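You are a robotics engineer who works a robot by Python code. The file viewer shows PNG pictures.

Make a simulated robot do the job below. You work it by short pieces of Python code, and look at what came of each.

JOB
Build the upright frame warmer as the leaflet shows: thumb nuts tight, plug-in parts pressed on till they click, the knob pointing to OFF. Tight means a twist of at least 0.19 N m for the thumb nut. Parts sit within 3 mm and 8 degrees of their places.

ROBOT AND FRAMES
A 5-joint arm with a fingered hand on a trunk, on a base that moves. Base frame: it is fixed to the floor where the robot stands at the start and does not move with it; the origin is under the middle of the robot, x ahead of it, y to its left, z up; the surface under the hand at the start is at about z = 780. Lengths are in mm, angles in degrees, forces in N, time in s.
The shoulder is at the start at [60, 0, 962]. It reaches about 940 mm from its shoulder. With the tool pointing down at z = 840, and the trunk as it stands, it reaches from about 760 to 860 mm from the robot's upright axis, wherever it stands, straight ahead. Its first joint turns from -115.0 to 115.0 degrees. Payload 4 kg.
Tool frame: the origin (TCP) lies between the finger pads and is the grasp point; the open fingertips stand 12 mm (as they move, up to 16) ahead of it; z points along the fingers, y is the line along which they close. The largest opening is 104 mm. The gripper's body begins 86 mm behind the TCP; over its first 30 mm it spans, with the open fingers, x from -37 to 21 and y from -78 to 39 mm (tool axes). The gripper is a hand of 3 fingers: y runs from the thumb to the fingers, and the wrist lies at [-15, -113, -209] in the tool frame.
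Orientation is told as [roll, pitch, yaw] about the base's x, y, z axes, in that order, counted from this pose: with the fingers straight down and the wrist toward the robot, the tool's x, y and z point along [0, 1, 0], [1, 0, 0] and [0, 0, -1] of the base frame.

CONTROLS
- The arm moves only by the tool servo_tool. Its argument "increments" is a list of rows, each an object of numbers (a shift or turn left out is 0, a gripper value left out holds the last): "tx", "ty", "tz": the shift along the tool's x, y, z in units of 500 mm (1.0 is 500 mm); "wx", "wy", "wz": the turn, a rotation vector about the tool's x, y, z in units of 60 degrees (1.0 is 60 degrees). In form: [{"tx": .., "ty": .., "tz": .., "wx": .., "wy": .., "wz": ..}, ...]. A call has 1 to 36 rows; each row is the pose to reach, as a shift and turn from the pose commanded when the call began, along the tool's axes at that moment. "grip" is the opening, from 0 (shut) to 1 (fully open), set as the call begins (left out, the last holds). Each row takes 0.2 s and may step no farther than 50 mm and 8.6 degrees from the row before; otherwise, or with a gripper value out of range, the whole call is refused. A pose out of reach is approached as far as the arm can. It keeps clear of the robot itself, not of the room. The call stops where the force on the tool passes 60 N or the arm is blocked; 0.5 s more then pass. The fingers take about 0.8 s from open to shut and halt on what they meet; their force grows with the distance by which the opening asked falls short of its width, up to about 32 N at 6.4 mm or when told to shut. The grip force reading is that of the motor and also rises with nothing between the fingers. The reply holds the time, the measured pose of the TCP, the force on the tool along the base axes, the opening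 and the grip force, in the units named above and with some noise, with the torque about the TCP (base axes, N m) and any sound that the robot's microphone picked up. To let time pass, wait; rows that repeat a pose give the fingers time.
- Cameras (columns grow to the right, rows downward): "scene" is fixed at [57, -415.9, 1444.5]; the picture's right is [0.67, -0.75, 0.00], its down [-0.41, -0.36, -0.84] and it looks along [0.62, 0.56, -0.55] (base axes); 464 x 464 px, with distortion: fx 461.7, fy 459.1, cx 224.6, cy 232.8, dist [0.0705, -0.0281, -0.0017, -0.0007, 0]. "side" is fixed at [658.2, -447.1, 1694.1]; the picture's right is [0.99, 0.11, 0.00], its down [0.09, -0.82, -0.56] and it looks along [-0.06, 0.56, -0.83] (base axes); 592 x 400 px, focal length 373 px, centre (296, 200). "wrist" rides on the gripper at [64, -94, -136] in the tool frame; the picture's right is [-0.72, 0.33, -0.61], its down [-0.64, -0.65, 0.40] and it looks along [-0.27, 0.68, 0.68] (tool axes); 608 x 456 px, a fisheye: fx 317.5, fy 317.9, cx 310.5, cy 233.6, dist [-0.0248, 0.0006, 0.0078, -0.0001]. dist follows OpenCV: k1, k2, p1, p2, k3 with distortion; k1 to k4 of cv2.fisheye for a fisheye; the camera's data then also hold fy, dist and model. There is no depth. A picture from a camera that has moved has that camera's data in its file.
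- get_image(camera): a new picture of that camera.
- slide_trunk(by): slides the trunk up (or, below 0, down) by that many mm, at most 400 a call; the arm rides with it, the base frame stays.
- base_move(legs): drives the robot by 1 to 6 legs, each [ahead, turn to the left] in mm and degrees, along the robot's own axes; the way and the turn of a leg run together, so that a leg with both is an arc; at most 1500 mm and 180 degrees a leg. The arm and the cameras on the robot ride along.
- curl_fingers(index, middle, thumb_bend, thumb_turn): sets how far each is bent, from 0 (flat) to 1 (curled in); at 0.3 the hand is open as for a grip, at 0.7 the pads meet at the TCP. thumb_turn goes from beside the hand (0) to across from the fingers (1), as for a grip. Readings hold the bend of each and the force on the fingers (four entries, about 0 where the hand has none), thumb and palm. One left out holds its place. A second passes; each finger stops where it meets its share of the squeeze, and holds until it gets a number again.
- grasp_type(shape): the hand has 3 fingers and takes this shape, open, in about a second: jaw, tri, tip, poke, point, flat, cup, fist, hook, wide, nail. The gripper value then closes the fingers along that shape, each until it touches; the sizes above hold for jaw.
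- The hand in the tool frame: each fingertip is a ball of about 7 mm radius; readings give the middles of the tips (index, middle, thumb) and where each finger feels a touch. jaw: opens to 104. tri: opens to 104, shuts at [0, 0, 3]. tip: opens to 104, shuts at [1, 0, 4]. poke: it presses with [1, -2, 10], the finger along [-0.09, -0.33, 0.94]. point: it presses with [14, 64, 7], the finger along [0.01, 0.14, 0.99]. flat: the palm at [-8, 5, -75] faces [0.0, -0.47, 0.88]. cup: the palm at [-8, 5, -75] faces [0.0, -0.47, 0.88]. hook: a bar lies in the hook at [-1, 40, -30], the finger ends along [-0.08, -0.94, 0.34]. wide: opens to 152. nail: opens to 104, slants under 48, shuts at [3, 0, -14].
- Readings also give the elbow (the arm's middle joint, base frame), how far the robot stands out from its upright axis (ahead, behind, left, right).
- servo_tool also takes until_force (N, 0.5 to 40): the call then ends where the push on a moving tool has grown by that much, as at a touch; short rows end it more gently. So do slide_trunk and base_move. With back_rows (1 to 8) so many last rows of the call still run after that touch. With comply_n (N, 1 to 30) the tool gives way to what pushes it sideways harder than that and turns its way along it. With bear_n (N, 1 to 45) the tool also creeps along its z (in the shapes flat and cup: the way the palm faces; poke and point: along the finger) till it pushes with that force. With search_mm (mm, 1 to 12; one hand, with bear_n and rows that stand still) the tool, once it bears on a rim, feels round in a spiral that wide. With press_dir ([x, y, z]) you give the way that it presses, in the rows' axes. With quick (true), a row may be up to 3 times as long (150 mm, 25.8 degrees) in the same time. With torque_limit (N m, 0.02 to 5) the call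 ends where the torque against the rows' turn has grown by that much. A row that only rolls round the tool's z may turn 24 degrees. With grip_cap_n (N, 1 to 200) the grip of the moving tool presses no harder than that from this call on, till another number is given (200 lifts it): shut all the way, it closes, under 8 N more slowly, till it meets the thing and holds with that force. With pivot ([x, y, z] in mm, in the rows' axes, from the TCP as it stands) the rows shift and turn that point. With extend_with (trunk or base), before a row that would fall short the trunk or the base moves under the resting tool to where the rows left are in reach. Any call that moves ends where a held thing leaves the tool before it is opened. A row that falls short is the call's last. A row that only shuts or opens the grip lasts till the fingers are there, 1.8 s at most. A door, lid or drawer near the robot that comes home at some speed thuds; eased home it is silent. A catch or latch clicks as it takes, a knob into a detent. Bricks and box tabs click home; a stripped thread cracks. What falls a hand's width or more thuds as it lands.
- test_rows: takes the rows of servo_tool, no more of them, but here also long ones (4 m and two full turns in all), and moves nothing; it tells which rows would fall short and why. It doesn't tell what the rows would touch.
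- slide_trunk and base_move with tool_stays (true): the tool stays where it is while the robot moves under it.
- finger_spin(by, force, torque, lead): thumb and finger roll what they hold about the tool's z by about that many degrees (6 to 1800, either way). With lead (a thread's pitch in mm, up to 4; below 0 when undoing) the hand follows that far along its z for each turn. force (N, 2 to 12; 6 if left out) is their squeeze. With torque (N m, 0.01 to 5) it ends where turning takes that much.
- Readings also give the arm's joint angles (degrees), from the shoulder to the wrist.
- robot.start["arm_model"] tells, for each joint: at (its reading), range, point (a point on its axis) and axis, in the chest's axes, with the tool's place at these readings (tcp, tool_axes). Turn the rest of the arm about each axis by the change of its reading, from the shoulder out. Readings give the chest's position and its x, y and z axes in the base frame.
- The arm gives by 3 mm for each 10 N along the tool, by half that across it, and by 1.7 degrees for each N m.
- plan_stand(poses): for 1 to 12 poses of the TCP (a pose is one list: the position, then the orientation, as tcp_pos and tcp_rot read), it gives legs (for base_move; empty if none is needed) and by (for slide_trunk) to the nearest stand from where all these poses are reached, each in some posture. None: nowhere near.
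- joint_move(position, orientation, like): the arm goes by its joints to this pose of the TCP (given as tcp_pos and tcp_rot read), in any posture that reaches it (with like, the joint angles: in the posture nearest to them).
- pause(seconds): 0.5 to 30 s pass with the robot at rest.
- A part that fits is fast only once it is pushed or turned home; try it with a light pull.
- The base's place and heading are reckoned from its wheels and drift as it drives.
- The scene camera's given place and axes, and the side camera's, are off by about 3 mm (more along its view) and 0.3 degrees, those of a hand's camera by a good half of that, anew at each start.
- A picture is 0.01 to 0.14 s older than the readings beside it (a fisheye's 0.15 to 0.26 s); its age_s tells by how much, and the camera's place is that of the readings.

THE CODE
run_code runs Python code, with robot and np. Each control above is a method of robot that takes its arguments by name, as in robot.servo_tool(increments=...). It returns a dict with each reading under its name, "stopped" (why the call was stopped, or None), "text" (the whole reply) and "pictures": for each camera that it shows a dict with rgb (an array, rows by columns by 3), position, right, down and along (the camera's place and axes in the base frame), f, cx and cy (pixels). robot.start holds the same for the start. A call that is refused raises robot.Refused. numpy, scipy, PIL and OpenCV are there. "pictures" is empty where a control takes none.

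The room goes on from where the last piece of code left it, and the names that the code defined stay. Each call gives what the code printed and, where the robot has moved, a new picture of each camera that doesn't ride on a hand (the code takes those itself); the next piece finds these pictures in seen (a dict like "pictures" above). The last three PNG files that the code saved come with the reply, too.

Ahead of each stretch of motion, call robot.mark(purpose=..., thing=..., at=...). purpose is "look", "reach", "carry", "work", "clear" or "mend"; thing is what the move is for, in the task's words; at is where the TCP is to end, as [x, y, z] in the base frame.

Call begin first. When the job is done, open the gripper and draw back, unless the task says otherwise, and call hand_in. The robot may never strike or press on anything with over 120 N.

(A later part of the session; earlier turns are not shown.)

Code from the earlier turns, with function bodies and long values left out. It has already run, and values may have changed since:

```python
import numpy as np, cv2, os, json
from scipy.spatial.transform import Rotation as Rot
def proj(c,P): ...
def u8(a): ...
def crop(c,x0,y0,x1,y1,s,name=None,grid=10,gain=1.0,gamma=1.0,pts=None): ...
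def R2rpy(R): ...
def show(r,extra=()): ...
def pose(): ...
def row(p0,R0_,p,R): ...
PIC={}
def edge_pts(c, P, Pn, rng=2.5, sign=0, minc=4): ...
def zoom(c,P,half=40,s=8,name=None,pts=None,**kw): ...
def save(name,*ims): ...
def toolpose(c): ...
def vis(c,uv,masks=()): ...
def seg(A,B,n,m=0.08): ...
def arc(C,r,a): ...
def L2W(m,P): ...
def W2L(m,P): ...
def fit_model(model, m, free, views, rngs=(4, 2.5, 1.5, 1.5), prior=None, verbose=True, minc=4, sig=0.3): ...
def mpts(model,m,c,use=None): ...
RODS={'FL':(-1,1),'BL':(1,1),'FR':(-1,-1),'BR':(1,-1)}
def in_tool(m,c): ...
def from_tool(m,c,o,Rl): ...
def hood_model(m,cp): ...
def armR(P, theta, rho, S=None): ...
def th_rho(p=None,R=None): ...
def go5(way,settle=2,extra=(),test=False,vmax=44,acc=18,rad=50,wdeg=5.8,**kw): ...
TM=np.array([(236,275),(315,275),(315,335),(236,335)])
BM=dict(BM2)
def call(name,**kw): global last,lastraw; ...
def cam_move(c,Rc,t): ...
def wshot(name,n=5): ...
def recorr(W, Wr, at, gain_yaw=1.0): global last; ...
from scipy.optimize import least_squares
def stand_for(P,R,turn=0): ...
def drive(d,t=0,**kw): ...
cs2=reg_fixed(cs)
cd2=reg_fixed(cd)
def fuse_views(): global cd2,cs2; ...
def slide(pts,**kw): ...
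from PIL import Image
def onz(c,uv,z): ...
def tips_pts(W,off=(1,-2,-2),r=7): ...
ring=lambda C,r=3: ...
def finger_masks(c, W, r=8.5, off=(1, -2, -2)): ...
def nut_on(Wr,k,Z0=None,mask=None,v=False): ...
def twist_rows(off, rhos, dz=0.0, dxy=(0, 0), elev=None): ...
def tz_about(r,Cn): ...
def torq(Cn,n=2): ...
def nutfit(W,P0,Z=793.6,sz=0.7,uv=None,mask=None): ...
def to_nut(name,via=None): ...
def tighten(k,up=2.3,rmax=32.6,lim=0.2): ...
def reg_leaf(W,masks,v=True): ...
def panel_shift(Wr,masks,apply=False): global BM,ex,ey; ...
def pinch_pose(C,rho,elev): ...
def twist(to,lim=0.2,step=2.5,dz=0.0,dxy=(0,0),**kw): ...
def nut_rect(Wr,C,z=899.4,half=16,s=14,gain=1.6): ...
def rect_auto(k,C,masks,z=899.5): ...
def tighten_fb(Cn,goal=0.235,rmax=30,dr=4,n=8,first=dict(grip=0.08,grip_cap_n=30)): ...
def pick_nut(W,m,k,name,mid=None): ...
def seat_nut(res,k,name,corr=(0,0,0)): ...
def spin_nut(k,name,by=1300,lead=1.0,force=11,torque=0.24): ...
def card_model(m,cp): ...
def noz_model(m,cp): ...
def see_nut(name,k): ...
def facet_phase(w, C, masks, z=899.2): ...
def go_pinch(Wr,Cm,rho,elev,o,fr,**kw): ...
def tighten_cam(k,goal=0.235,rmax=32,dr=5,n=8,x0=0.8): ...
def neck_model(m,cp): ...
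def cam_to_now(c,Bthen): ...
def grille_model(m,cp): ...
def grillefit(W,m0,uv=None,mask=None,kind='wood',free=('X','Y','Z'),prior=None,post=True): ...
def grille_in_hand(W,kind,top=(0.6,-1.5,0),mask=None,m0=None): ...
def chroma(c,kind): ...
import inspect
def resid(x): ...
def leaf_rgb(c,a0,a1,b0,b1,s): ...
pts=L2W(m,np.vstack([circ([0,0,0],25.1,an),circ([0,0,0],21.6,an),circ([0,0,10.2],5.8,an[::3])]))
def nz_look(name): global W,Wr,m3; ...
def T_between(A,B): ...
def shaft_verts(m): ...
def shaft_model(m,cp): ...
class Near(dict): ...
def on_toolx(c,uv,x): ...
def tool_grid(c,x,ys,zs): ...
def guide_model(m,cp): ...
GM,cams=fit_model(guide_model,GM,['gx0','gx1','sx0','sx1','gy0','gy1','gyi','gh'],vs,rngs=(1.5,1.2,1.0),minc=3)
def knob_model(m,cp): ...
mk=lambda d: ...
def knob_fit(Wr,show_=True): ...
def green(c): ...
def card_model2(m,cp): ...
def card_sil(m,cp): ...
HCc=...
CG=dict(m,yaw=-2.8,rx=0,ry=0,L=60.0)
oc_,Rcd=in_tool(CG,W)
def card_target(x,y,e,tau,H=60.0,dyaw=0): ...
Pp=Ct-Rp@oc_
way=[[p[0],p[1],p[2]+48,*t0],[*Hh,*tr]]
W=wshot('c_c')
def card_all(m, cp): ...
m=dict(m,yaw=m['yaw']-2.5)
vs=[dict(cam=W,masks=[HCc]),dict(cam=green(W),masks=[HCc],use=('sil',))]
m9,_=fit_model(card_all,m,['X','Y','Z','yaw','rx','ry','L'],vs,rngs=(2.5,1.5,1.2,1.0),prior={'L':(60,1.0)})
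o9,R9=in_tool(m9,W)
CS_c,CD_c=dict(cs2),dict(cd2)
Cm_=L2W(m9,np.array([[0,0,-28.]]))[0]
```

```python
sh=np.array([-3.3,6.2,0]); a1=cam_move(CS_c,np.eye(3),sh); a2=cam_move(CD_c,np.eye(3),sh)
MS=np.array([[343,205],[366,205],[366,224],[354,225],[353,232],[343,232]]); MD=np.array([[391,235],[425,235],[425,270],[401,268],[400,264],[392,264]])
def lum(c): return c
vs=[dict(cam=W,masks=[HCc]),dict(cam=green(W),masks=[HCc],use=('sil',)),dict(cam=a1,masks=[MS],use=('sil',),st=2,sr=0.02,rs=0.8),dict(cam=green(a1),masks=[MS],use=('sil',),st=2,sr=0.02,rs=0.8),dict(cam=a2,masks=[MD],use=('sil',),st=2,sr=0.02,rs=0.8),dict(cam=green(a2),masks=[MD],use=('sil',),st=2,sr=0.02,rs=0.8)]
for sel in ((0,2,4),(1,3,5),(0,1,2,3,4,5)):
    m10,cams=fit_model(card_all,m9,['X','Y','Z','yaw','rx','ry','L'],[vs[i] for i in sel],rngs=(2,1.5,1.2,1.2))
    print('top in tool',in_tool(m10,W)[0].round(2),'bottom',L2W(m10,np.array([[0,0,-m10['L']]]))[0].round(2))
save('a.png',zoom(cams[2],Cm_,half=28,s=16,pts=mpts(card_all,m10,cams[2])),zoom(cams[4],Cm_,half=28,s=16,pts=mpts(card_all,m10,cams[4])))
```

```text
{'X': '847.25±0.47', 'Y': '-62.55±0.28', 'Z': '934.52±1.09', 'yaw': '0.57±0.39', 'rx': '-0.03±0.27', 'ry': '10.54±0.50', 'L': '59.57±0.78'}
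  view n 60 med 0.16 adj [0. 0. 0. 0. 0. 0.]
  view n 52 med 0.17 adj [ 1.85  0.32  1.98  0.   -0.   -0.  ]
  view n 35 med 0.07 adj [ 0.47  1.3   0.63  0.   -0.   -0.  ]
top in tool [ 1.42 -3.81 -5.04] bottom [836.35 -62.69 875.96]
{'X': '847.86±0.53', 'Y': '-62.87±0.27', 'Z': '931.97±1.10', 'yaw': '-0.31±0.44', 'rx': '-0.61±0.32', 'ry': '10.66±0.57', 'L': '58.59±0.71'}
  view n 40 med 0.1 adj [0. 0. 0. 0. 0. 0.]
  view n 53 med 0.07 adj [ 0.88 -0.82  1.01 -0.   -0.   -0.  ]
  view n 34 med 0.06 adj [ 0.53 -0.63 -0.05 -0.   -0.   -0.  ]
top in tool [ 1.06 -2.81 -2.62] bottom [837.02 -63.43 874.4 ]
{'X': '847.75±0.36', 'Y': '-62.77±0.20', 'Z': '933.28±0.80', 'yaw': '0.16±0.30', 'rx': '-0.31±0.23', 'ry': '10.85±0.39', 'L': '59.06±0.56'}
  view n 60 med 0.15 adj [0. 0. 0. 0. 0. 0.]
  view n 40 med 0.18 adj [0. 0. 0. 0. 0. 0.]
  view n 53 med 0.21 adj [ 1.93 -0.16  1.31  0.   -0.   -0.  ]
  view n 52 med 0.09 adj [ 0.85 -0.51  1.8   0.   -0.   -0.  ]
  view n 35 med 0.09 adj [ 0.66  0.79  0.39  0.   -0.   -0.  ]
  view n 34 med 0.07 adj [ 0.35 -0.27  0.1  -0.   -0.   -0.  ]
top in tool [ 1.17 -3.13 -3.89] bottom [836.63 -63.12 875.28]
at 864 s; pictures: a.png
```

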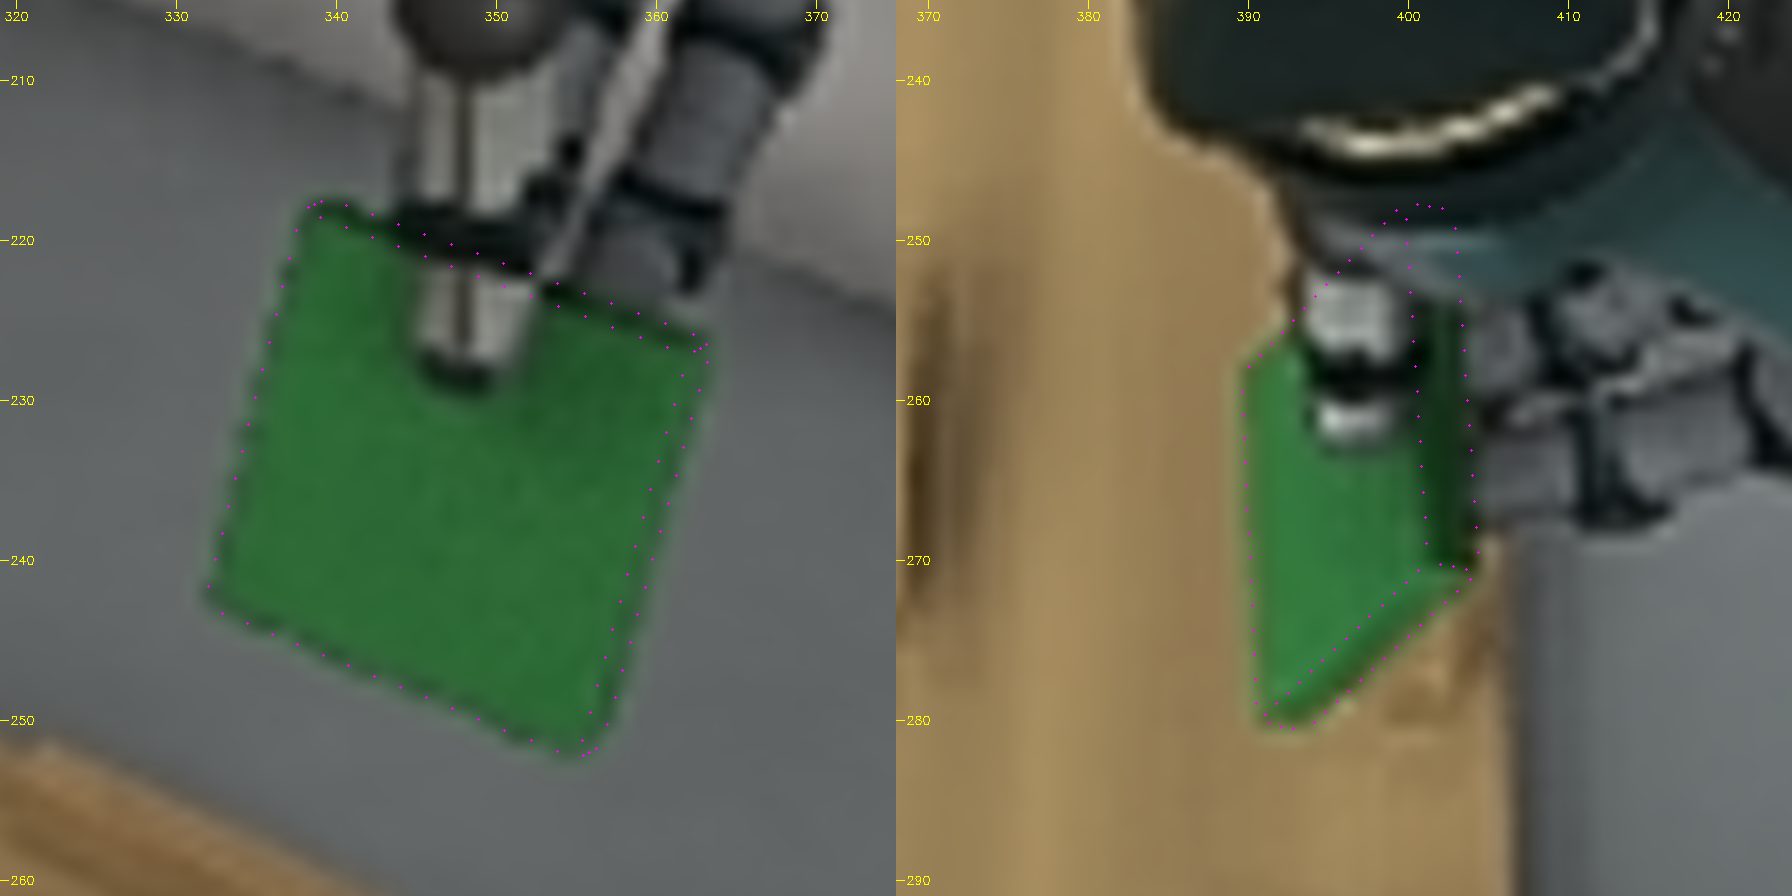

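```python
CG=dict(m10,a=3.7,b=27.65); HCARD=m10['L']; oc_,Rcd=in_tool(CG,W)
Ct,Rt=card_target(71.2,0,0,12.3,H=HCARD); Rp=Rt@Rcd.T; Pp=Ct-Rp@oc_; print(Pp,R2rpy(Rp))
# pick the turn so that the hand ends about 12 mm behind its place; the base is 3 mm further out and 6 further right than it reckons
p=pose()[0]
for t in (-4,-5,-6,-7,-8,-9,-10):
    d,tr,H0,S2=stand_for(Pp,Rp,t); print(t,round(d,1),tr.round(2),(p-H0).round(1),S2.round(0))
```

```text
[793.02927648 312.5788629  884.33276309] [ 0.55246026 10.62421852 -1.1449578 ]
-4 -420.1 [26.38  1.22] [  9.6 -10.3  43.9] [  67.  299. 1032.]
-5 -419.9 [26.38  1.22] [ 13.4 -22.7  43.9] [  70.  299. 1032.]
-6 -419.6 [26.38  1.22] [ 17.5 -35.   43.9] [  73.  299. 1032.]
-7 -419.4 [26.38  1.22] [ 21.8 -47.1  43.9] [  75.  299. 1032.]
-8 -419.2 [26.38  1.22] [ 26.3 -59.1  43.9] [  78.  299. 1032.]
-9 -419.0 [26.38  1.22] [ 30.9 -71.1  43.9] [  80.  299. 1032.]
-10 -418.8 [26.38  1.22] [ 35.8 -82.8  43.9] [  83.  299. 1032.]
at 864 s; pictures: none, as the robot has not moved
```

```python
r=drive(-423,-4); print(r['fingertips'])
W=wshot('c_d'); Image.fromarray(u8(W['rgb'])).save('b.png')
```

```text
stopped=None | time=866.7 | tcp_pos=[799.4, 307.1, 927.7] | tcp_rot=[0.2, 9.2, -0.99] | contact_force=[-0.1, 0.4, 0.3] | ft_torque=[0.02, -0.01, 0.03] | gripper_width=4.9 | grip_force=14.0 | robot x, y, heading=[54.0, 357.9, -84.7]
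   > touch: [[8.0, 2.3, 3.8], [-9.2, 2.1, 3.4], [0.3, -5.7, 2.7]]
shoulder [  65.   301.5 1032.8]
[[6.3, 6.7, 3.7], [-8.8, 5.7, 3.9], [-0.4, -10.8, 1.9]]
c_d tool by camera [798.1 308.  928. ] [ 0.27  9.1  -0.96]
at 867 s; pictures: scene, side, b.png
```

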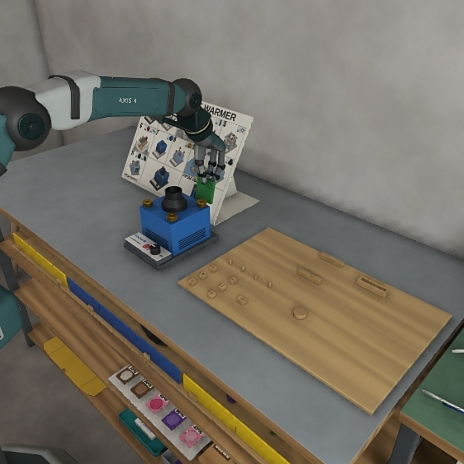

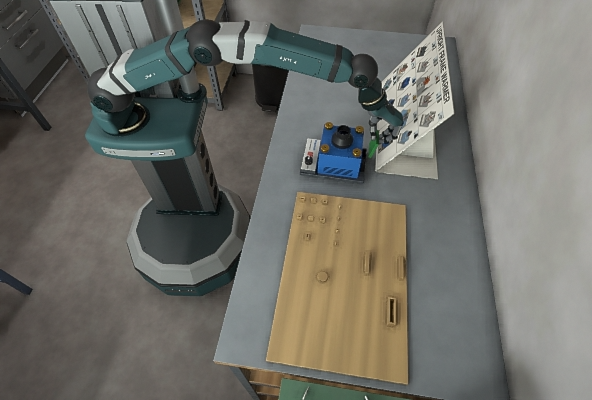

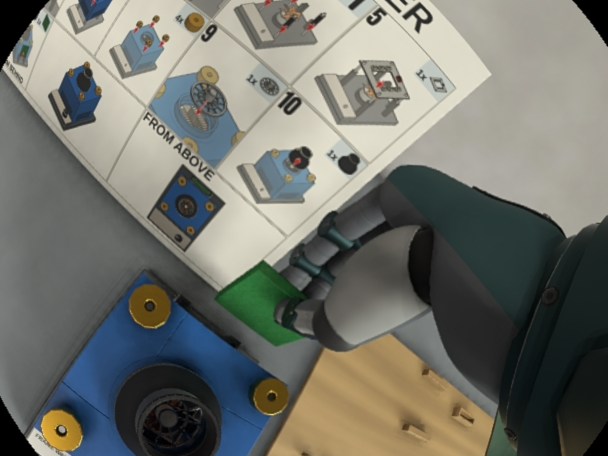

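```python
CMK=np.array([[208,295],[262,252],[300,235],[345,183],[390,160],[608,200],[608,456],[440,315],[345,356],[275,352]])
WM4=np.array([[0,456],[140,262],[300,380],[260,456]])
Wr=reg_leaf(W,[CMK,WM4])
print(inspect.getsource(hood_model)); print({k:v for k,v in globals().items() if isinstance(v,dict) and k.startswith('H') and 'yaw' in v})
def top_model(m,cp):
    E={}; a=m['ha']; z=m['hz']
    E['hB']=seg((a,-a,z),(a,a,z),24,0.03); E['hL']=seg((-a,a,z),(a,a,z),20,0.03); E['hR']=seg((-a,-a,z),(a,-a,z),20,0.03)
    for k,(sx,sy) in RODS.items(): E['nut'+k]=arc([sx*m['a'],sy*m['b'],m['nz']],m['nr'],np.arange(0,360,15))
    return E
TM=dict(GM,ha=61,hz=885.3-BM['Z'],nz=899.5-BM['Z'],nr=11.8)
pts=np.vstack([mpts(top_model,TM,Wr),mpts(guide_model,GM,Wr,use=('Lft','Lbt','Lsb','Lsf','Lse','Loe','Rft','Rbt','Rsb','Rsf','Rse','Roe'))])
save('a.png',crop(Wr,115,255,305,425,9,gamma=0.6,pts=pts))
```

```text
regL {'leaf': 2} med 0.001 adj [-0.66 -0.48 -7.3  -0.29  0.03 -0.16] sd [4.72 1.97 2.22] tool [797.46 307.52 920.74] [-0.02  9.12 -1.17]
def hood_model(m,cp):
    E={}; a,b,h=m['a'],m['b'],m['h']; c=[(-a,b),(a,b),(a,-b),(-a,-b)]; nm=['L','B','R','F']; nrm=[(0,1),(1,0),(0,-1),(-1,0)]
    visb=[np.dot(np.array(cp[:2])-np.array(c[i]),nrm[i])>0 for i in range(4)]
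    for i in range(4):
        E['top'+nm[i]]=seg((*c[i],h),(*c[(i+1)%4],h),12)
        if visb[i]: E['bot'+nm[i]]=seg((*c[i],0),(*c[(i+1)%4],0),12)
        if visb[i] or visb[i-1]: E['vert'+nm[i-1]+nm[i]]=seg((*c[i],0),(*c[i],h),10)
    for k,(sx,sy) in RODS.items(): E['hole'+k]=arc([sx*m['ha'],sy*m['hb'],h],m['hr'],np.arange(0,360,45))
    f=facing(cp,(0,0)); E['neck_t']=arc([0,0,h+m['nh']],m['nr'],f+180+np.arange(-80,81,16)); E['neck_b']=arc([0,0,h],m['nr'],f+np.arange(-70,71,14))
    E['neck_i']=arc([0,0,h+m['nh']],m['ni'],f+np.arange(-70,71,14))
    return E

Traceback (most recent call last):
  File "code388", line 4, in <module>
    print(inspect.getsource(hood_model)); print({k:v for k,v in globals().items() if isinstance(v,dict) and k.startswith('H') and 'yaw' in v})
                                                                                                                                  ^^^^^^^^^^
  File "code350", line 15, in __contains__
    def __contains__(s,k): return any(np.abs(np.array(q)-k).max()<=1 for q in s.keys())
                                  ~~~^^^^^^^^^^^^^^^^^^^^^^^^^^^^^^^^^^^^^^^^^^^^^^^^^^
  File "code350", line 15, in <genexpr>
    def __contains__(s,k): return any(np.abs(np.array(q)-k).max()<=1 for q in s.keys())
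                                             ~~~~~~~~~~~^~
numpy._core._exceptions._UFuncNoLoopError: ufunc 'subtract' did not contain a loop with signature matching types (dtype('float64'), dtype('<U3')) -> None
at 867 s; pictures: none, as the robot has not moved
```

```python
def top_model(m,cp):
    E={}; a=m['ha']; z=m['hz']
    E['hB']=seg((a,-a,z),(a,a,z),24,0.03); E['hL']=seg((-a,a,z),(a,a,z),20,0.03); E['hR']=seg((-a,-a,z),(a,-a,z),20,0.03)
    for k,(sx,sy) in RODS.items(): E['nut'+k]=arc([sx*m['a'],sy*m['b'],m['nz']],m['nr'],np.arange(0,360,15))
    return E
TM=dict(GM,ha=61,hz=885.3-BM['Z'],nz=899.5-BM['Z'],nr=11.8)
obs={'BL':(149.5,305),'BR':(270.5,396),'FL':(61,430)}
dd=[L2W(BM,np.array([[RODS[k][0]*46,RODS[k][1]*46,102.7]]))[0]-onz(W,uv,899.5) for k,uv in obs.items()]; print(np.round(dd,1))
W0=cam_move(W,np.eye(3),np.mean(dd,0))
Wr=reg_leaf(W0,[CMK,WM4])
GU=('Lft','Lbt','Lsb','Lsf','Lse','Loe','Rft','Rbt','Rsb','Rsf','Rse','Roe')
pts=np.vstack([mpts(top_model,TM,Wr),mpts(guide_model,GM,Wr,use=GU)])
save('a.png',crop(Wr,115,255,305,425,9,gamma=0.6,pts=pts))
```

```text
[[ 7.2 -8.3 -0. ]
 [ 6.9 -9.1 -0. ]
 [ 7.  -7.3 -0. ]]
regL {'leaf': 61} med 0.025 adj [-0.04 -0.28 -0.01 -0.15  0.11 -0.44] sd [0.04 0.03 0.06] tool [805.13 299.52 928.02] [ 0.12  9.2  -1.43]
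at 867 s; pictures: a.png
```

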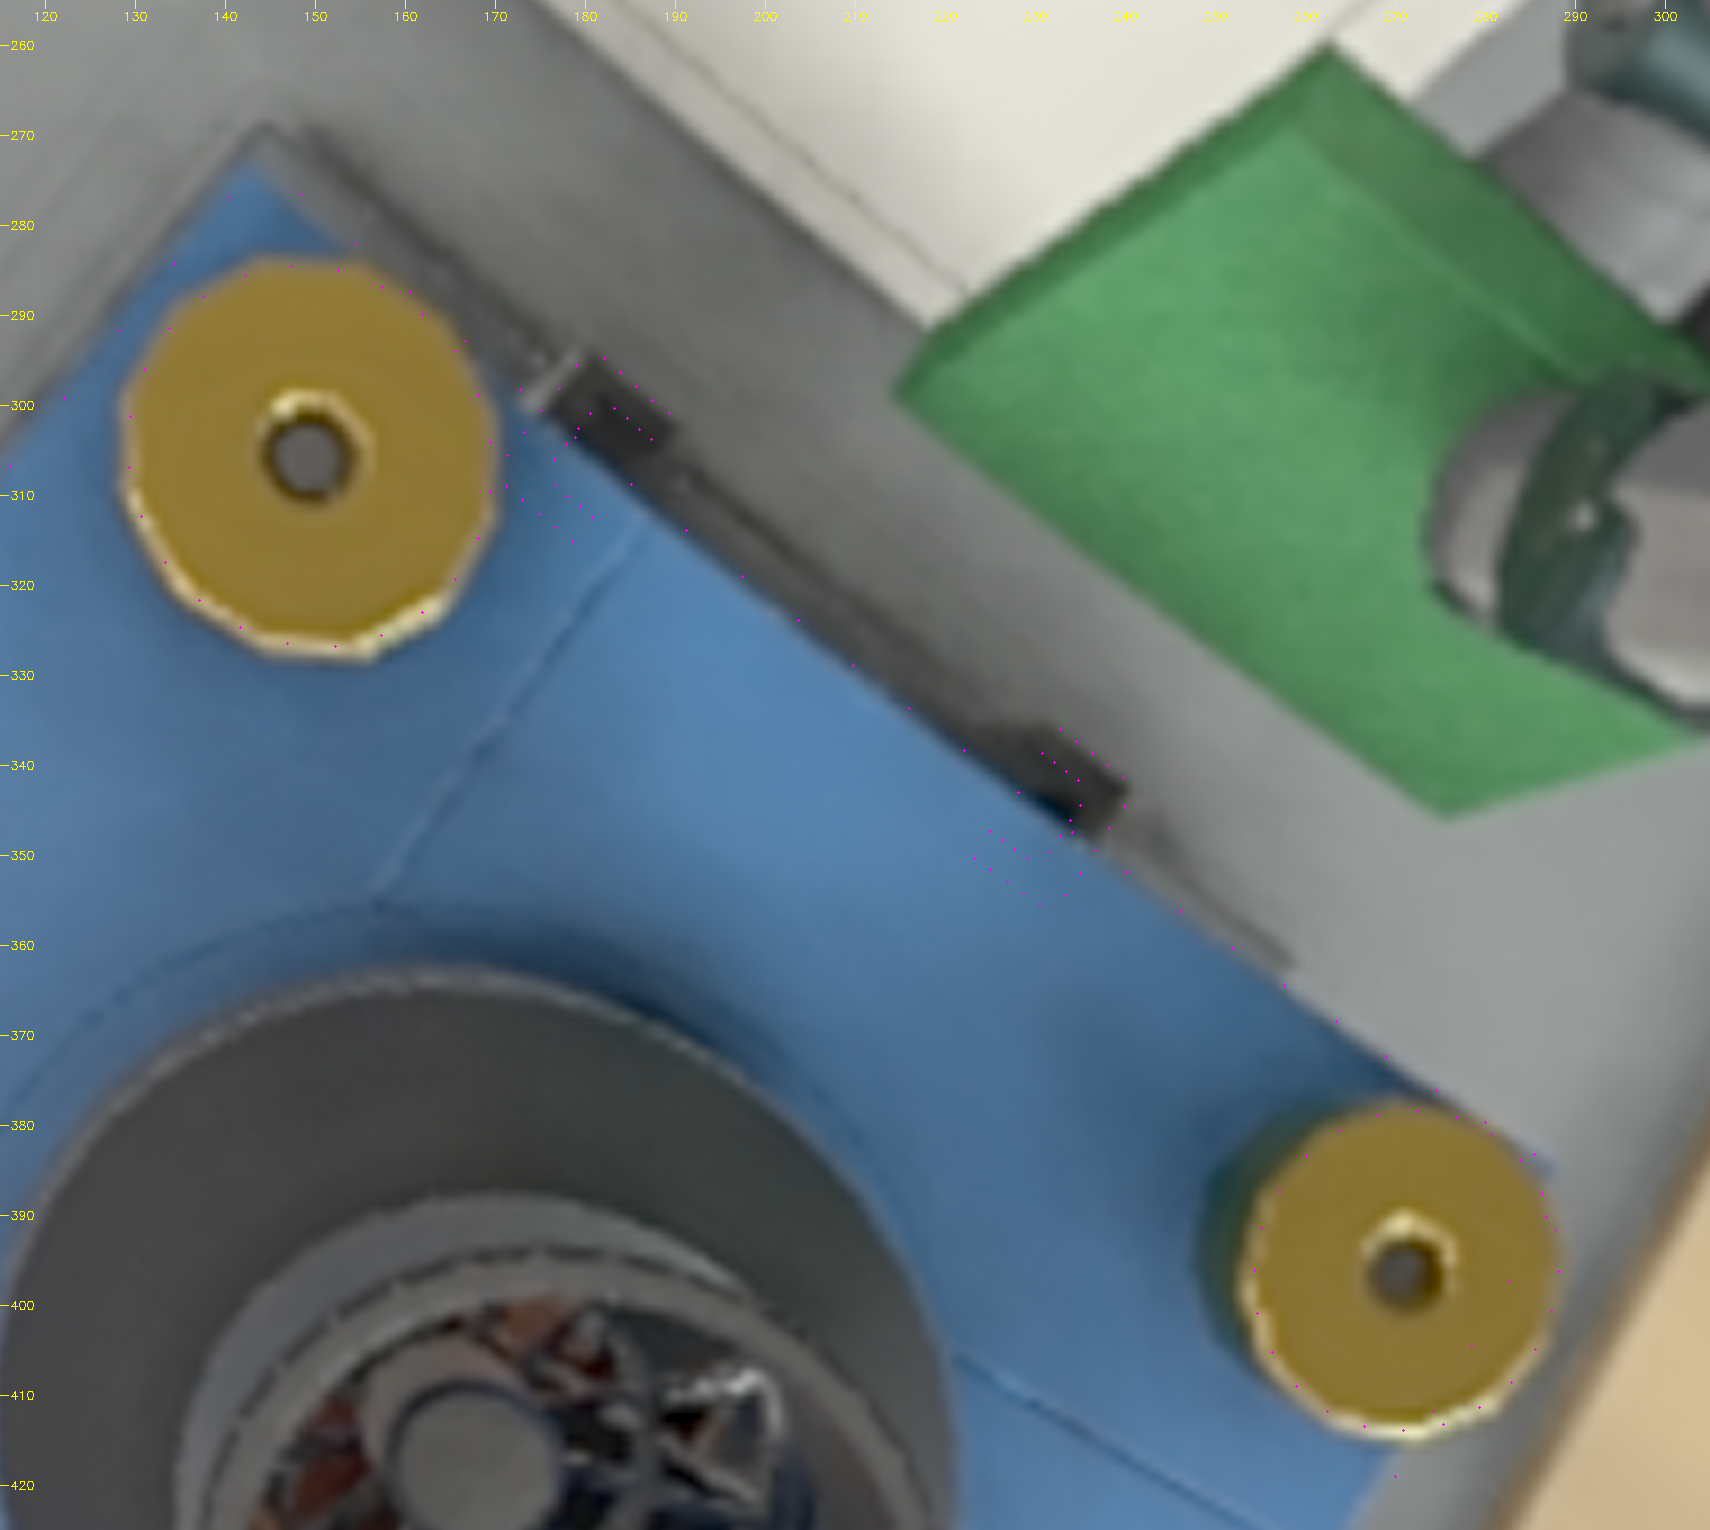

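```python
recorr(W,Wr,pose()[0])
T2,_=fit_model(top_model,TM,['X','Y','yaw','nr'],[dict(cam=chroma(Wr,'wood'),use=('nut',))],rngs=(2,1.5,1.2))
T3,_=fit_model(top_model,TM,['X','Y','yaw','ha'],[dict(cam=chroma(Wr,'blue'),use=('h',),masks=[np.array([[150,278],[165,278],[175,296],[165,300]]),np.array([[272,372],[295,372],[295,410],[272,410]])])],rngs=(2,1.5,1.2))
def guide_vis(m,cp):
    E={}; gh=m['gh']
    for s,nm in ((1,'L'),(-1,'R')):
        y0,y1,yi=s*m['gy0'],s*m['gy1'],s*m['gyi']; x1,b=m['gx1'],m['sx1']
        E[nm+'bt']=seg((x1,y0,gh),(x1,y1,gh),7,0.15); E[nm+'ie']=seg((b,y0,gh),(x1,y0,gh),2,0.3); E[nm+'oe']=seg((73,y1,gh),(x1,y1,gh),4,0.15); E[nm+'se']=seg((72.5,yi,gh),(b,yi,gh),3,0.2)
    return E
G2,_=fit_model(guide_vis,GM,['X','Y'],[dict(cam=Wr)],rngs=(1.5,1.2,1.0),minc=3)
print(BM['X'],BM['Y'],BM['yaw'])
def card_fit(Wr,masks=None,sy=0.35,sz=0.4,sr=2.0,skip=()):
    masks=[HCc] if masks is None else masks
    m=from_tool(CG,Wr,oc_,Rcd); loc=lambda m:W2L(BM,L2W(m,np.array([[0,0,-m['L']]]))[0])-[0,0,GM['gh']]
    print('rigid: foot',loc(m).round(2),{k:round(float(m[k]),2) for k in ('rx','ry')},'dyaw',round(m['yaw']-BM['yaw'],2))
    m2,_=fit_model(card_all,m,['X','Y','Z','yaw','rx','ry'],[dict(cam=Wr,masks=masks,skip=skip),dict(cam=green(Wr),masks=masks,use=('sil',),skip=skip)],rngs=(2.5,1.5,1.2,1.0),prior={'X':(m['X'],sy),'Z':(m['Z'],sz),'ry':(m['ry'],sr)})
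    print('fit:   foot',loc(m2).round(2),'dyaw',round(m2['yaw']-BM['yaw'],2)); return m2
m2=card_fit(Wr)
save('a.png',zoom(Wr,L2W(BM,np.array([[75,26,34]]))[0],half=20,s=20,gamma=0.55,pts=mpts(guide_vis,G2,Wr)),zoom(Wr,L2W(BM,np.array([[75,-26,34]]))[0],half=20,s=20,gamma=0.55,pts=mpts(guide_vis,G2,Wr)))
```

```text
recorr by [ 7.   -8.51  0.  ] -0.44  total at 700,200: [ 10.7 -16.4   0. ] -1.14
{'X': '706.97±0.10', 'Y': '319.25±0.10', 'yaw': '-3.91±0.09', 'nr': '12.60±0.07'}
  view n 60 med 0.24 adj [0. 0. 0. 0. 0. 0.]
{'X': '707.92±0.20', 'Y': '320.03±0.12', 'yaw': '-3.32±0.14', 'ha': '60.67±0.12'}
  view n 36 med 0.09 adj [0. 0. 0. 0. 0. 0.]
{'X': '706.82±0.14', 'Y': '319.41±0.17'}
  view n 29 med 0.1 adj [0. 0. 0. 0. 0. 0.]
707.1076379345794 319.41086870358276 -3.868523223806448
rigid: foot [ 85.5  -12.5   43.32] {'rx': -0.37, 'ry': 10.86} dyaw -0.28
{'X': '802.69±0.19', 'Y': '300.29±0.16', 'Z': '932.37±0.36', 'yaw': '-2.82±0.30', 'rx': '0.00±0.23', 'ry': '11.43±0.22'}
  view n 56 med 0.24 adj [0. 0. 0. 0. 0. 0.]
  view n 39 med 0.22 adj [0. 0. 0. 0. 0. 0.]
fit:   foot [ 84.96 -12.84  43.44] dyaw 1.05
at 867 s; pictures: a.png
```

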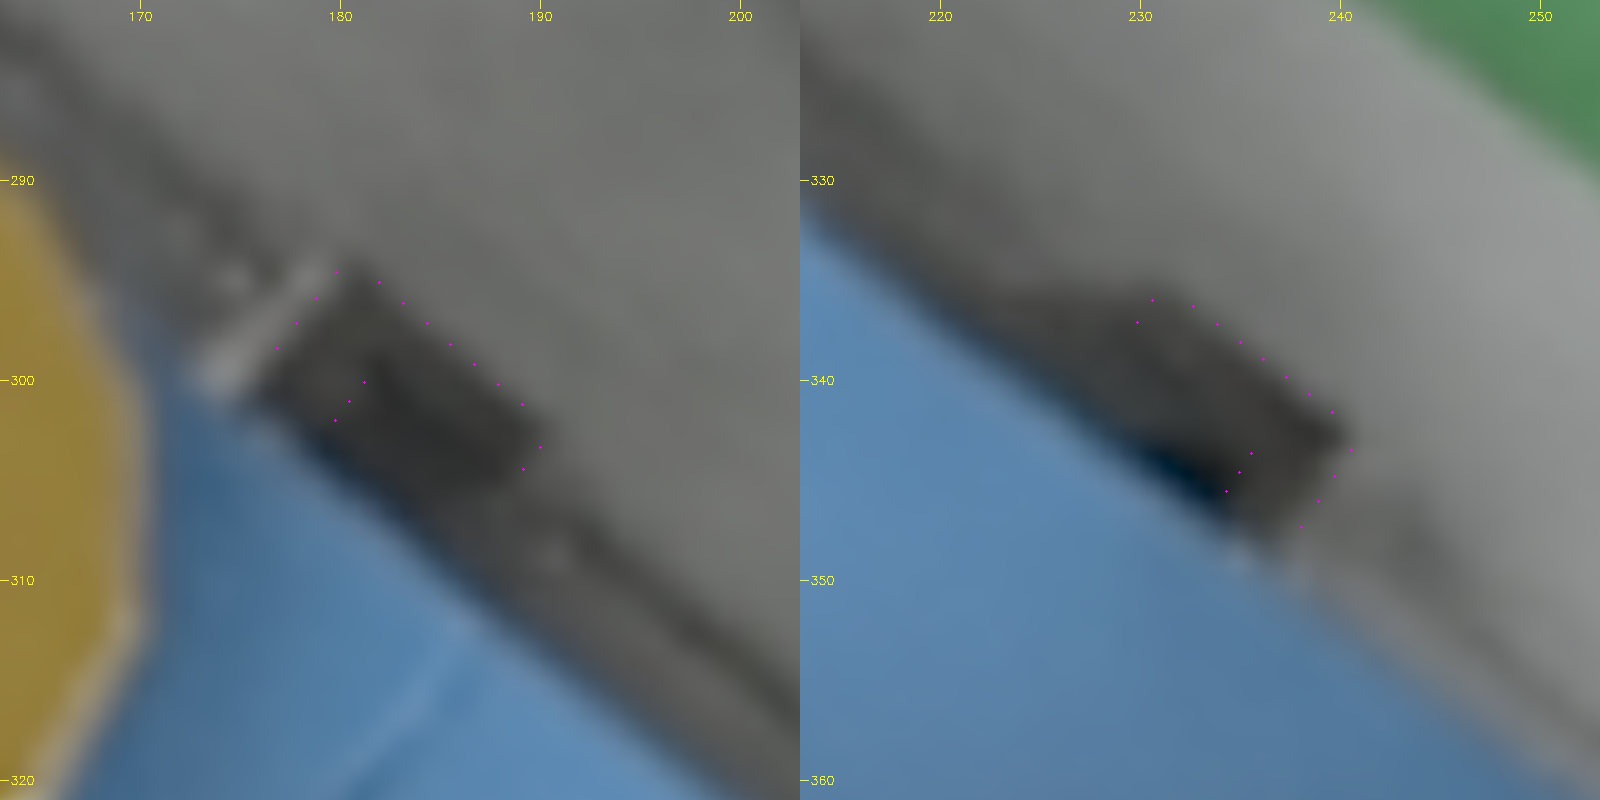

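```python
GX=71.35-0.29
def card_go(Wr,m,x,y,e,tau,dyaw=0,fr=((0.45,0.25),(0.85,0.6),(1,0.88),(1,1)),settle=2,wy=3,test=False,**kw):
    o,Rl=in_tool(m,Wr); of=o+Rl@[0,0,-m['L']]; Cb=L2W(BM,np.array([[x,y,GM['gh']-e]]))[0]
    p,R=toolpose(Wr); pm,Rm=pose(); x0=th_rho(); A0=armR(pm,*x0); B0=p+R@of
    def at(Bk,q):
        Rn=R
        for _ in range(4): pn=Bk-Rn@of; Rn=armR(pm+pn-p,*q)@A0.T@R
        return Bk-Rn@of,Rn
    eul=lambda q:Rot.from_matrix(at(Cb,q)[1]@Rl).as_euler('xyz',degrees=True)
    s=least_squares(lambda q:(eul(q)-[0,tau,BM['yaw']+dyaw])*[1,3,wy],x0); print('aim',s.x.round(2),'card',eul(s.x).round(2),'tcp shift',(at(Cb,s.x)[0]-p).round(2))
    if test: return
    rows=[row(p,R,*at(B0+(Cb-B0)*np.array([a,a,b]),x0+(s.x-x0)*a)) for a,b in fr]
    r=call('servo_tool',increments=rows+[rows[-1]]*settle,**kw); show(r,['fingertips','finger forces']); return r
oc_,Rcd=in_tool(m2,Wr)
r=card_go(Wr,m2,GX,0,-4,12.3)
W=wshot('c_p'); Image.fromarray(u8(W['rgb'])).save('b.png')
WM5=np.array([[0,456],[0,400],[150,190],[340,330],[290,456]])
Wr=reg_leaf(W,[CMK,WM5]); m2=card_fit(Wr)
save('a.png',crop(Wr,195,240,325,365,10,gamma=0.6,pts=np.vstack([mpts(card_all,m2,Wr),mpts(guide_vis,G2,Wr)])))
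```

```text
aim [26.97  2.66] card [ 1.05 12.31 -3.81] tcp shift [-12.28  12.44 -39.69]
stopped=None | time=867.9 | tcp_pos=[794.0, 311.5, 888.4] | tcp_rot=[1.1, 9.9, -2.24] | contact_force=[-0.3, -0.3, 0.2] | ft_torque=[0.01, 0.0, -0.04] | gripper_width=4.9 | grip_force=14.0 | fingertips=[[6.3, 6.7, 3.7], [-8.8, 5.7, 3.9], [-0.4, -10.8, 1.9]] | finger forces=[5.5, 5.6, 0.1, 0.0, 11.3, 0.0]
   > mean force: [0.23, 0.13, -0.29]
   > touch: [[8.1, 2.3, 3.6], [-8.7, 1.7, 3.0], [-0.2, -5.9, 2.4]]
   > joints allow a turn about the tool's z of: [0.0, 0.0]
c_p tool by camera [793.8 310.7 888.4] [ 1.08  9.83 -2.22]
regL {'leaf': 45} med 0.031 adj [-0.93  2.12 -0.06 -0.06  0.09  0.1 ] sd [0.05 0.04 0.08] tool [792.85 312.8  888.3 ] [ 1.02  9.92 -2.13]
rigid: foot [71.12  0.59  3.93] {'rx': 0.89, 'ry': 12.18} dyaw 0.38
{'X': '790.27±0.21', 'Y': '314.25±0.19', 'Z': '892.57±0.38', 'yaw': '-2.75±0.65', 'rx': '0.47±0.46', 'ry': '11.29±0.90'}
  view n 30 med 0.15 adj [0. 0. 0. 0. 0. 0.]
  view n 17 med 0.15 adj [0. 0. 0. 0. 0. 0.]
fit:   foot [71.75  0.72  3.62] dyaw 1.12
at 868 s; pictures: scene, side, b.png, a.png
```

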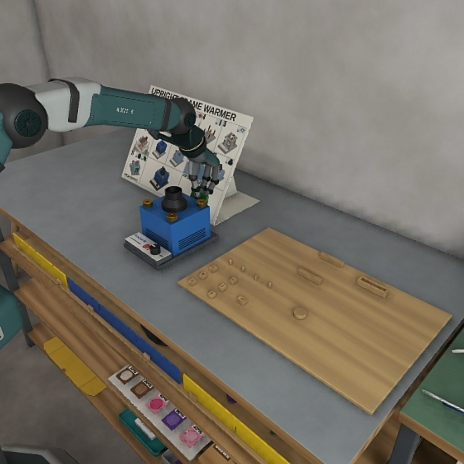

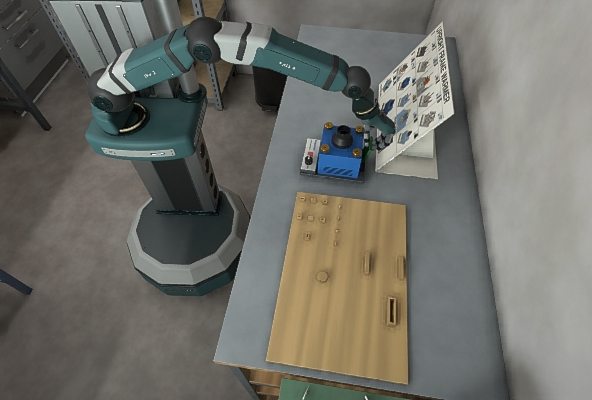

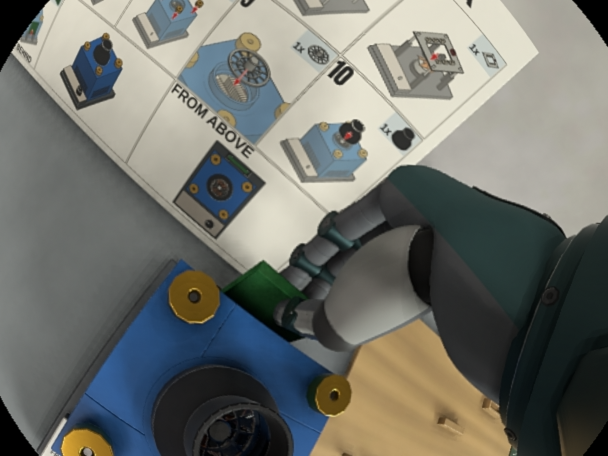

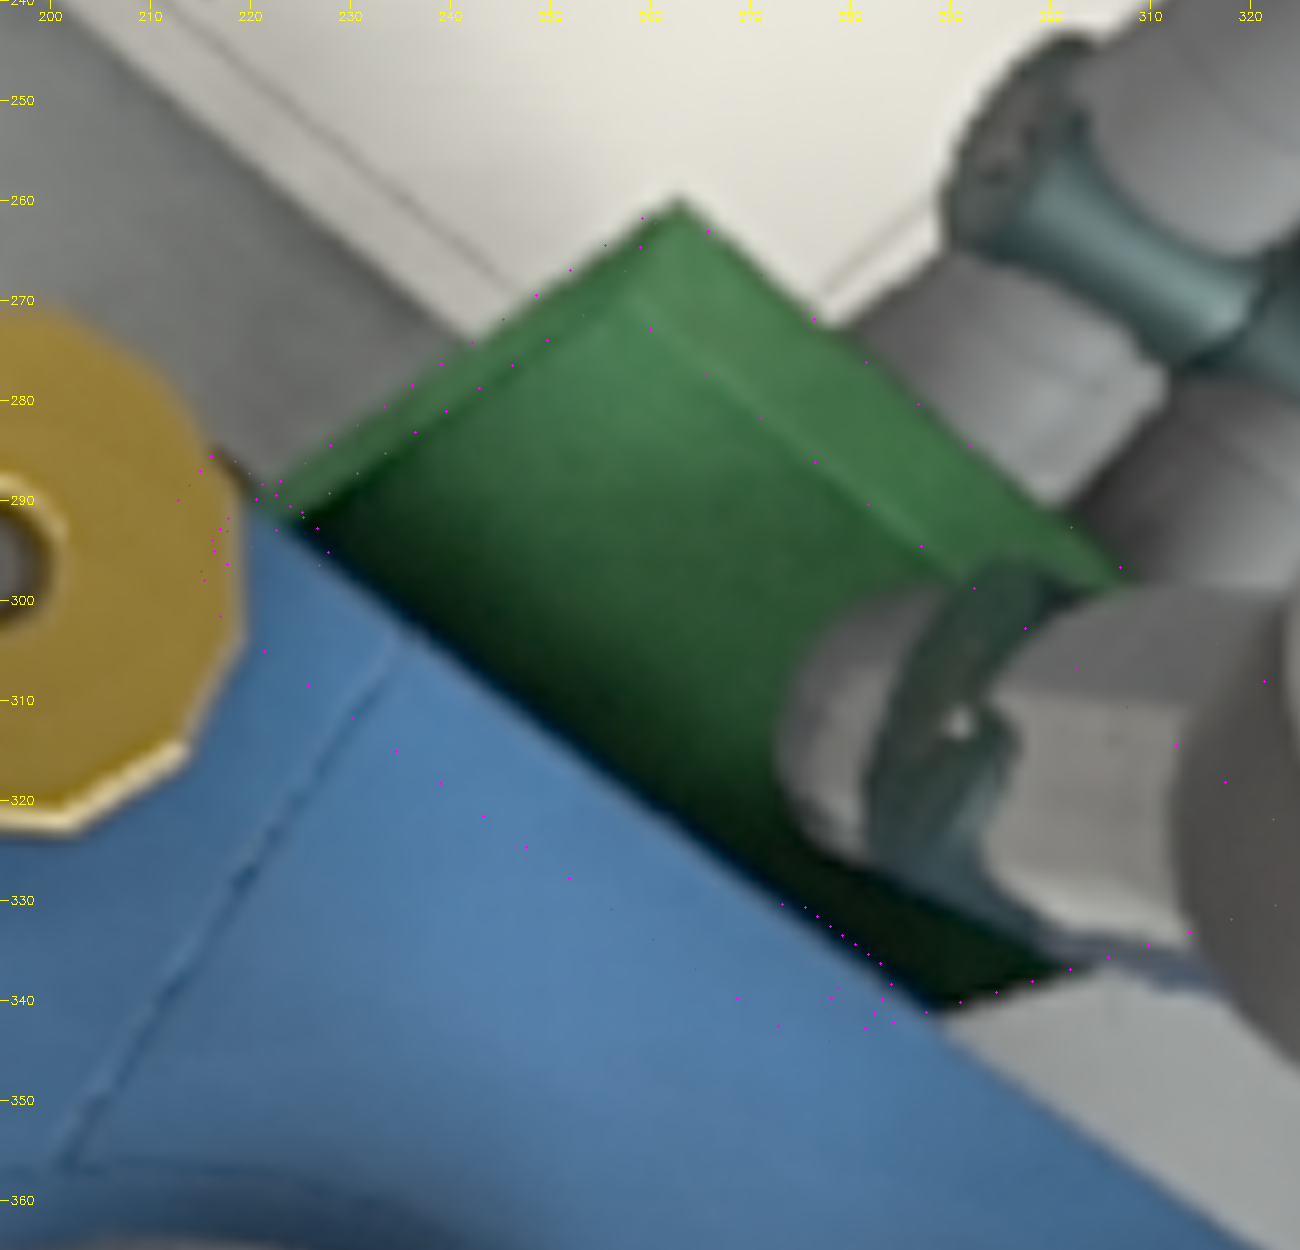

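```python
HOODC=np.array([[200,274],[226,287],[292,338],[292,370],[200,370]])
for k in ('c_c','c_d','c_p'):
    c=PIC[k]; m=from_tool(CG,c,oc_,Rcd); out={}
    E=card_all(m,W2L(m,c['position']))
    for nm,e in E.items():
        P,Pn=L2W(m,e[0]),L2W(m,e[1]); q,n,ok=edge_pts(c,P,Pn,1.5,0,3); ok&=vis(c,proj(c,P),[HCc,HOODC]); off=((q-proj(c,P))*n).sum(1)
        if ok.sum()>1: out[nm]=off[ok].round(1).tolist()
    print(k); [print('  ',a,b) for a,b in out.items()]
T2,_=fit_model(top_model,dict(TM,nr=12.6),['X','Y','yaw'],[dict(cam=chroma(Wr,'wood'),use=('nut',))],rngs=(2,1.5,1.2))
T3b,_=fit_model(top_model,T3,['X','Y','yaw'],[dict(cam=chroma(Wr,'blue'),use=('h',),masks=[np.array([[180,262],[225,262],[225,325],[180,325]]),np.array([[310,365],[360,365],[360,425],[310,425]])])],rngs=(2,1.5,1.2))
```

```text
c_c
   in011 [0.3, 0.3]
   in101 [1.1, -0.5, -0.6, -0.5, -0.6]
   sil111 [-0.7, -0.8]
   sil200 [0.3, -0.0, 0.0]
   in201 [1.1, 1.0, 1.1, 1.1, 1.2, 1.2, 1.1, 1.0]
   sil211 [1.1, 1.2]
c_d
   in011 [-0.4, 0.4]
   in101 [1.2, -0.3, 0.0, -0.4, -0.1]
   sil111 [0.4, 0.2]
   sil200 [-0.2, -0.1, 0.1]
   in201 [0.1, -0.1, 0.1, -0.0, 0.1, 0.1, -0.1, -0.1]
   sil211 [0.7, 0.9, 0.7, 0.8, 0.9, 0.8, 0.5, 1.0, 0.9, 0.7, 1.0, 1.1]
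c_p
   in011 [0.7, 0.5]
   in101 [1.1, 1.2, 1.1, 1.3]
   sil111 [0.4, 0.2]
   sil200 [-0.2, -0.2, -0.2]
   in201 [0.5, 0.5, 0.7, 0.7, 1.0, 1.1, -0.6, -0.4]
   sil211 [0.8, 1.0, 0.8, 0.7, 0.8, 0.9, 0.7, 0.8, 0.9, 0.7, 0.9, 0.9]
{'X': '706.91±0.10', 'Y': '319.43±0.11', 'yaw': '-3.89±0.09'}
  view n 49 med 0.39 adj [0. 0. 0. 0. 0. 0.]
{'X': '708.04±0.13', 'Y': '320.19±0.09', 'yaw': '-3.50±0.18'}
  view n 29 med 0.13 adj [0. 0. 0. 0. 0. 0.]
at 868 s; pictures: none, as the robot has not moved
```

```python
recorr(W,Wr,pose()[0])
r=slide([(0,-0.5,-1.5),(-0.05,-0.7,-3.2),(-0.15,-0.7,-4.8),(-0.3,-0.7,-6.4),(-0.45,-0.7,-7.9),(-0.45,-0.7,-7.9),(-0.45,-0.7,-7.9)],until_force=2.8,extra=['fingertips','finger forces'])
def card_look(name):
    global W,Wr,m2
    W=wshot(name); Wr=reg_leaf(W,[CMK,WM5]); m=from_tool(CG,Wr,oc_,Rcd)
    print('rigid foot',(W2L(BM,L2W(m,np.array([[0,0,-m['L']]]))[0])-[0,0,GM['gh']]).round(2),{k:round(float(m[k]),2) for k in ('rx','ry')},'dyaw',round(m['yaw']-BM['yaw'],2))
    p,R=toolpose(Wr); print('tips local',W2L(BM,np.array([p+R@(t+[1,-1.3,-2]) for t in Wr['tips']])).round(1).tolist(),'hood edge 61.4, 88.5')
    E=card_all(m,W2L(m,Wr['position'])); hb=proj(Wr,L2W(BM,np.array([[62.5,y,88.5] for y in (60,30,0,-30,-60)]+[[0,-60,88.5],[0,60,88.5]])))
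    for nm,e in E.items():
        P,Pn=L2W(m,e[0]),L2W(m,e[1]); q,n,ok=edge_pts(Wr,P,Pn,3,0,3); ok&=vis(Wr,proj(Wr,P),[HCc,hb]); off=((q-proj(Wr,P))*n).sum(1)
        if ok.sum()>1 and nm.startswith('sil'): print('  ',nm,off[ok].round(1).tolist())
    save('a.png',crop(Wr,195,240,325,365,8,gamma=0.6,pts=np.vstack([mpts(card_all,m,Wr)])),crop(Wr,195,240,310,365,8,gamma=0.5))
card_look('c_q')
```

```text
recorr by [-0.93  2.13  0.  ] 0.1  total at 700,200: [ 10.  -14.4   0. ] -1.04
stopped=None | time=869.5 | tcp_pos=[792.6, 314.2, 879.5] | tcp_rot=[1.1, 9.9, -2.14] | contact_force=[-0.4, 0.2, 0.0] | ft_torque=[0.0, -0.03, -0.02] | gripper_width=4.9 | grip_force=14.3 | fingertips=[[6.3, 6.7, 3.7], [-10.1, 6.0, 4.4], [-0.4, -10.8, 1.9]] | finger forces=[5.7, 5.5, 0.0, 0.1, 11.4, 0.1]
   > mean force: [-0.01, 0.24, 0.0]
   > touch: [[8.3, 1.7, 3.4], [-8.9, 1.8, 3.3], [-0.6, -5.8, 3.3]]
   > joints allow a turn about the tool's z of: [0.0, 0.0]
c_q tool by camera [793.1 313.3 880.8] [ 1.18  9.86 -2.05]
regL {'leaf': 45} med 0.035 adj [-0.55 -0.74 -0.42 -0.15  0.08 -0.06] sd [0.05 0.04 0.09] tool [792.51 312.6  880.4 ] [ 1.03  9.94 -2.13]
rigid foot [70.78  0.37 -3.97] {'rx': 0.9, 'ry': 12.19} dyaw 0.38
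tips local [[90.5, 6.4, 81.1], [90.1, -10.0, 80.3], [73.8, -0.8, 85.8]] hood edge 61.4, 88.5
   sil111 [0.2, 0.1]
   sil200 [-0.2, -0.3]
   sil211 [0.8, 0.7, 0.8, 0.9, 0.7, 1.1, 0.9, 0.7, 1.0, 1.0]
at 870 s; pictures: scene, side, a.png
```

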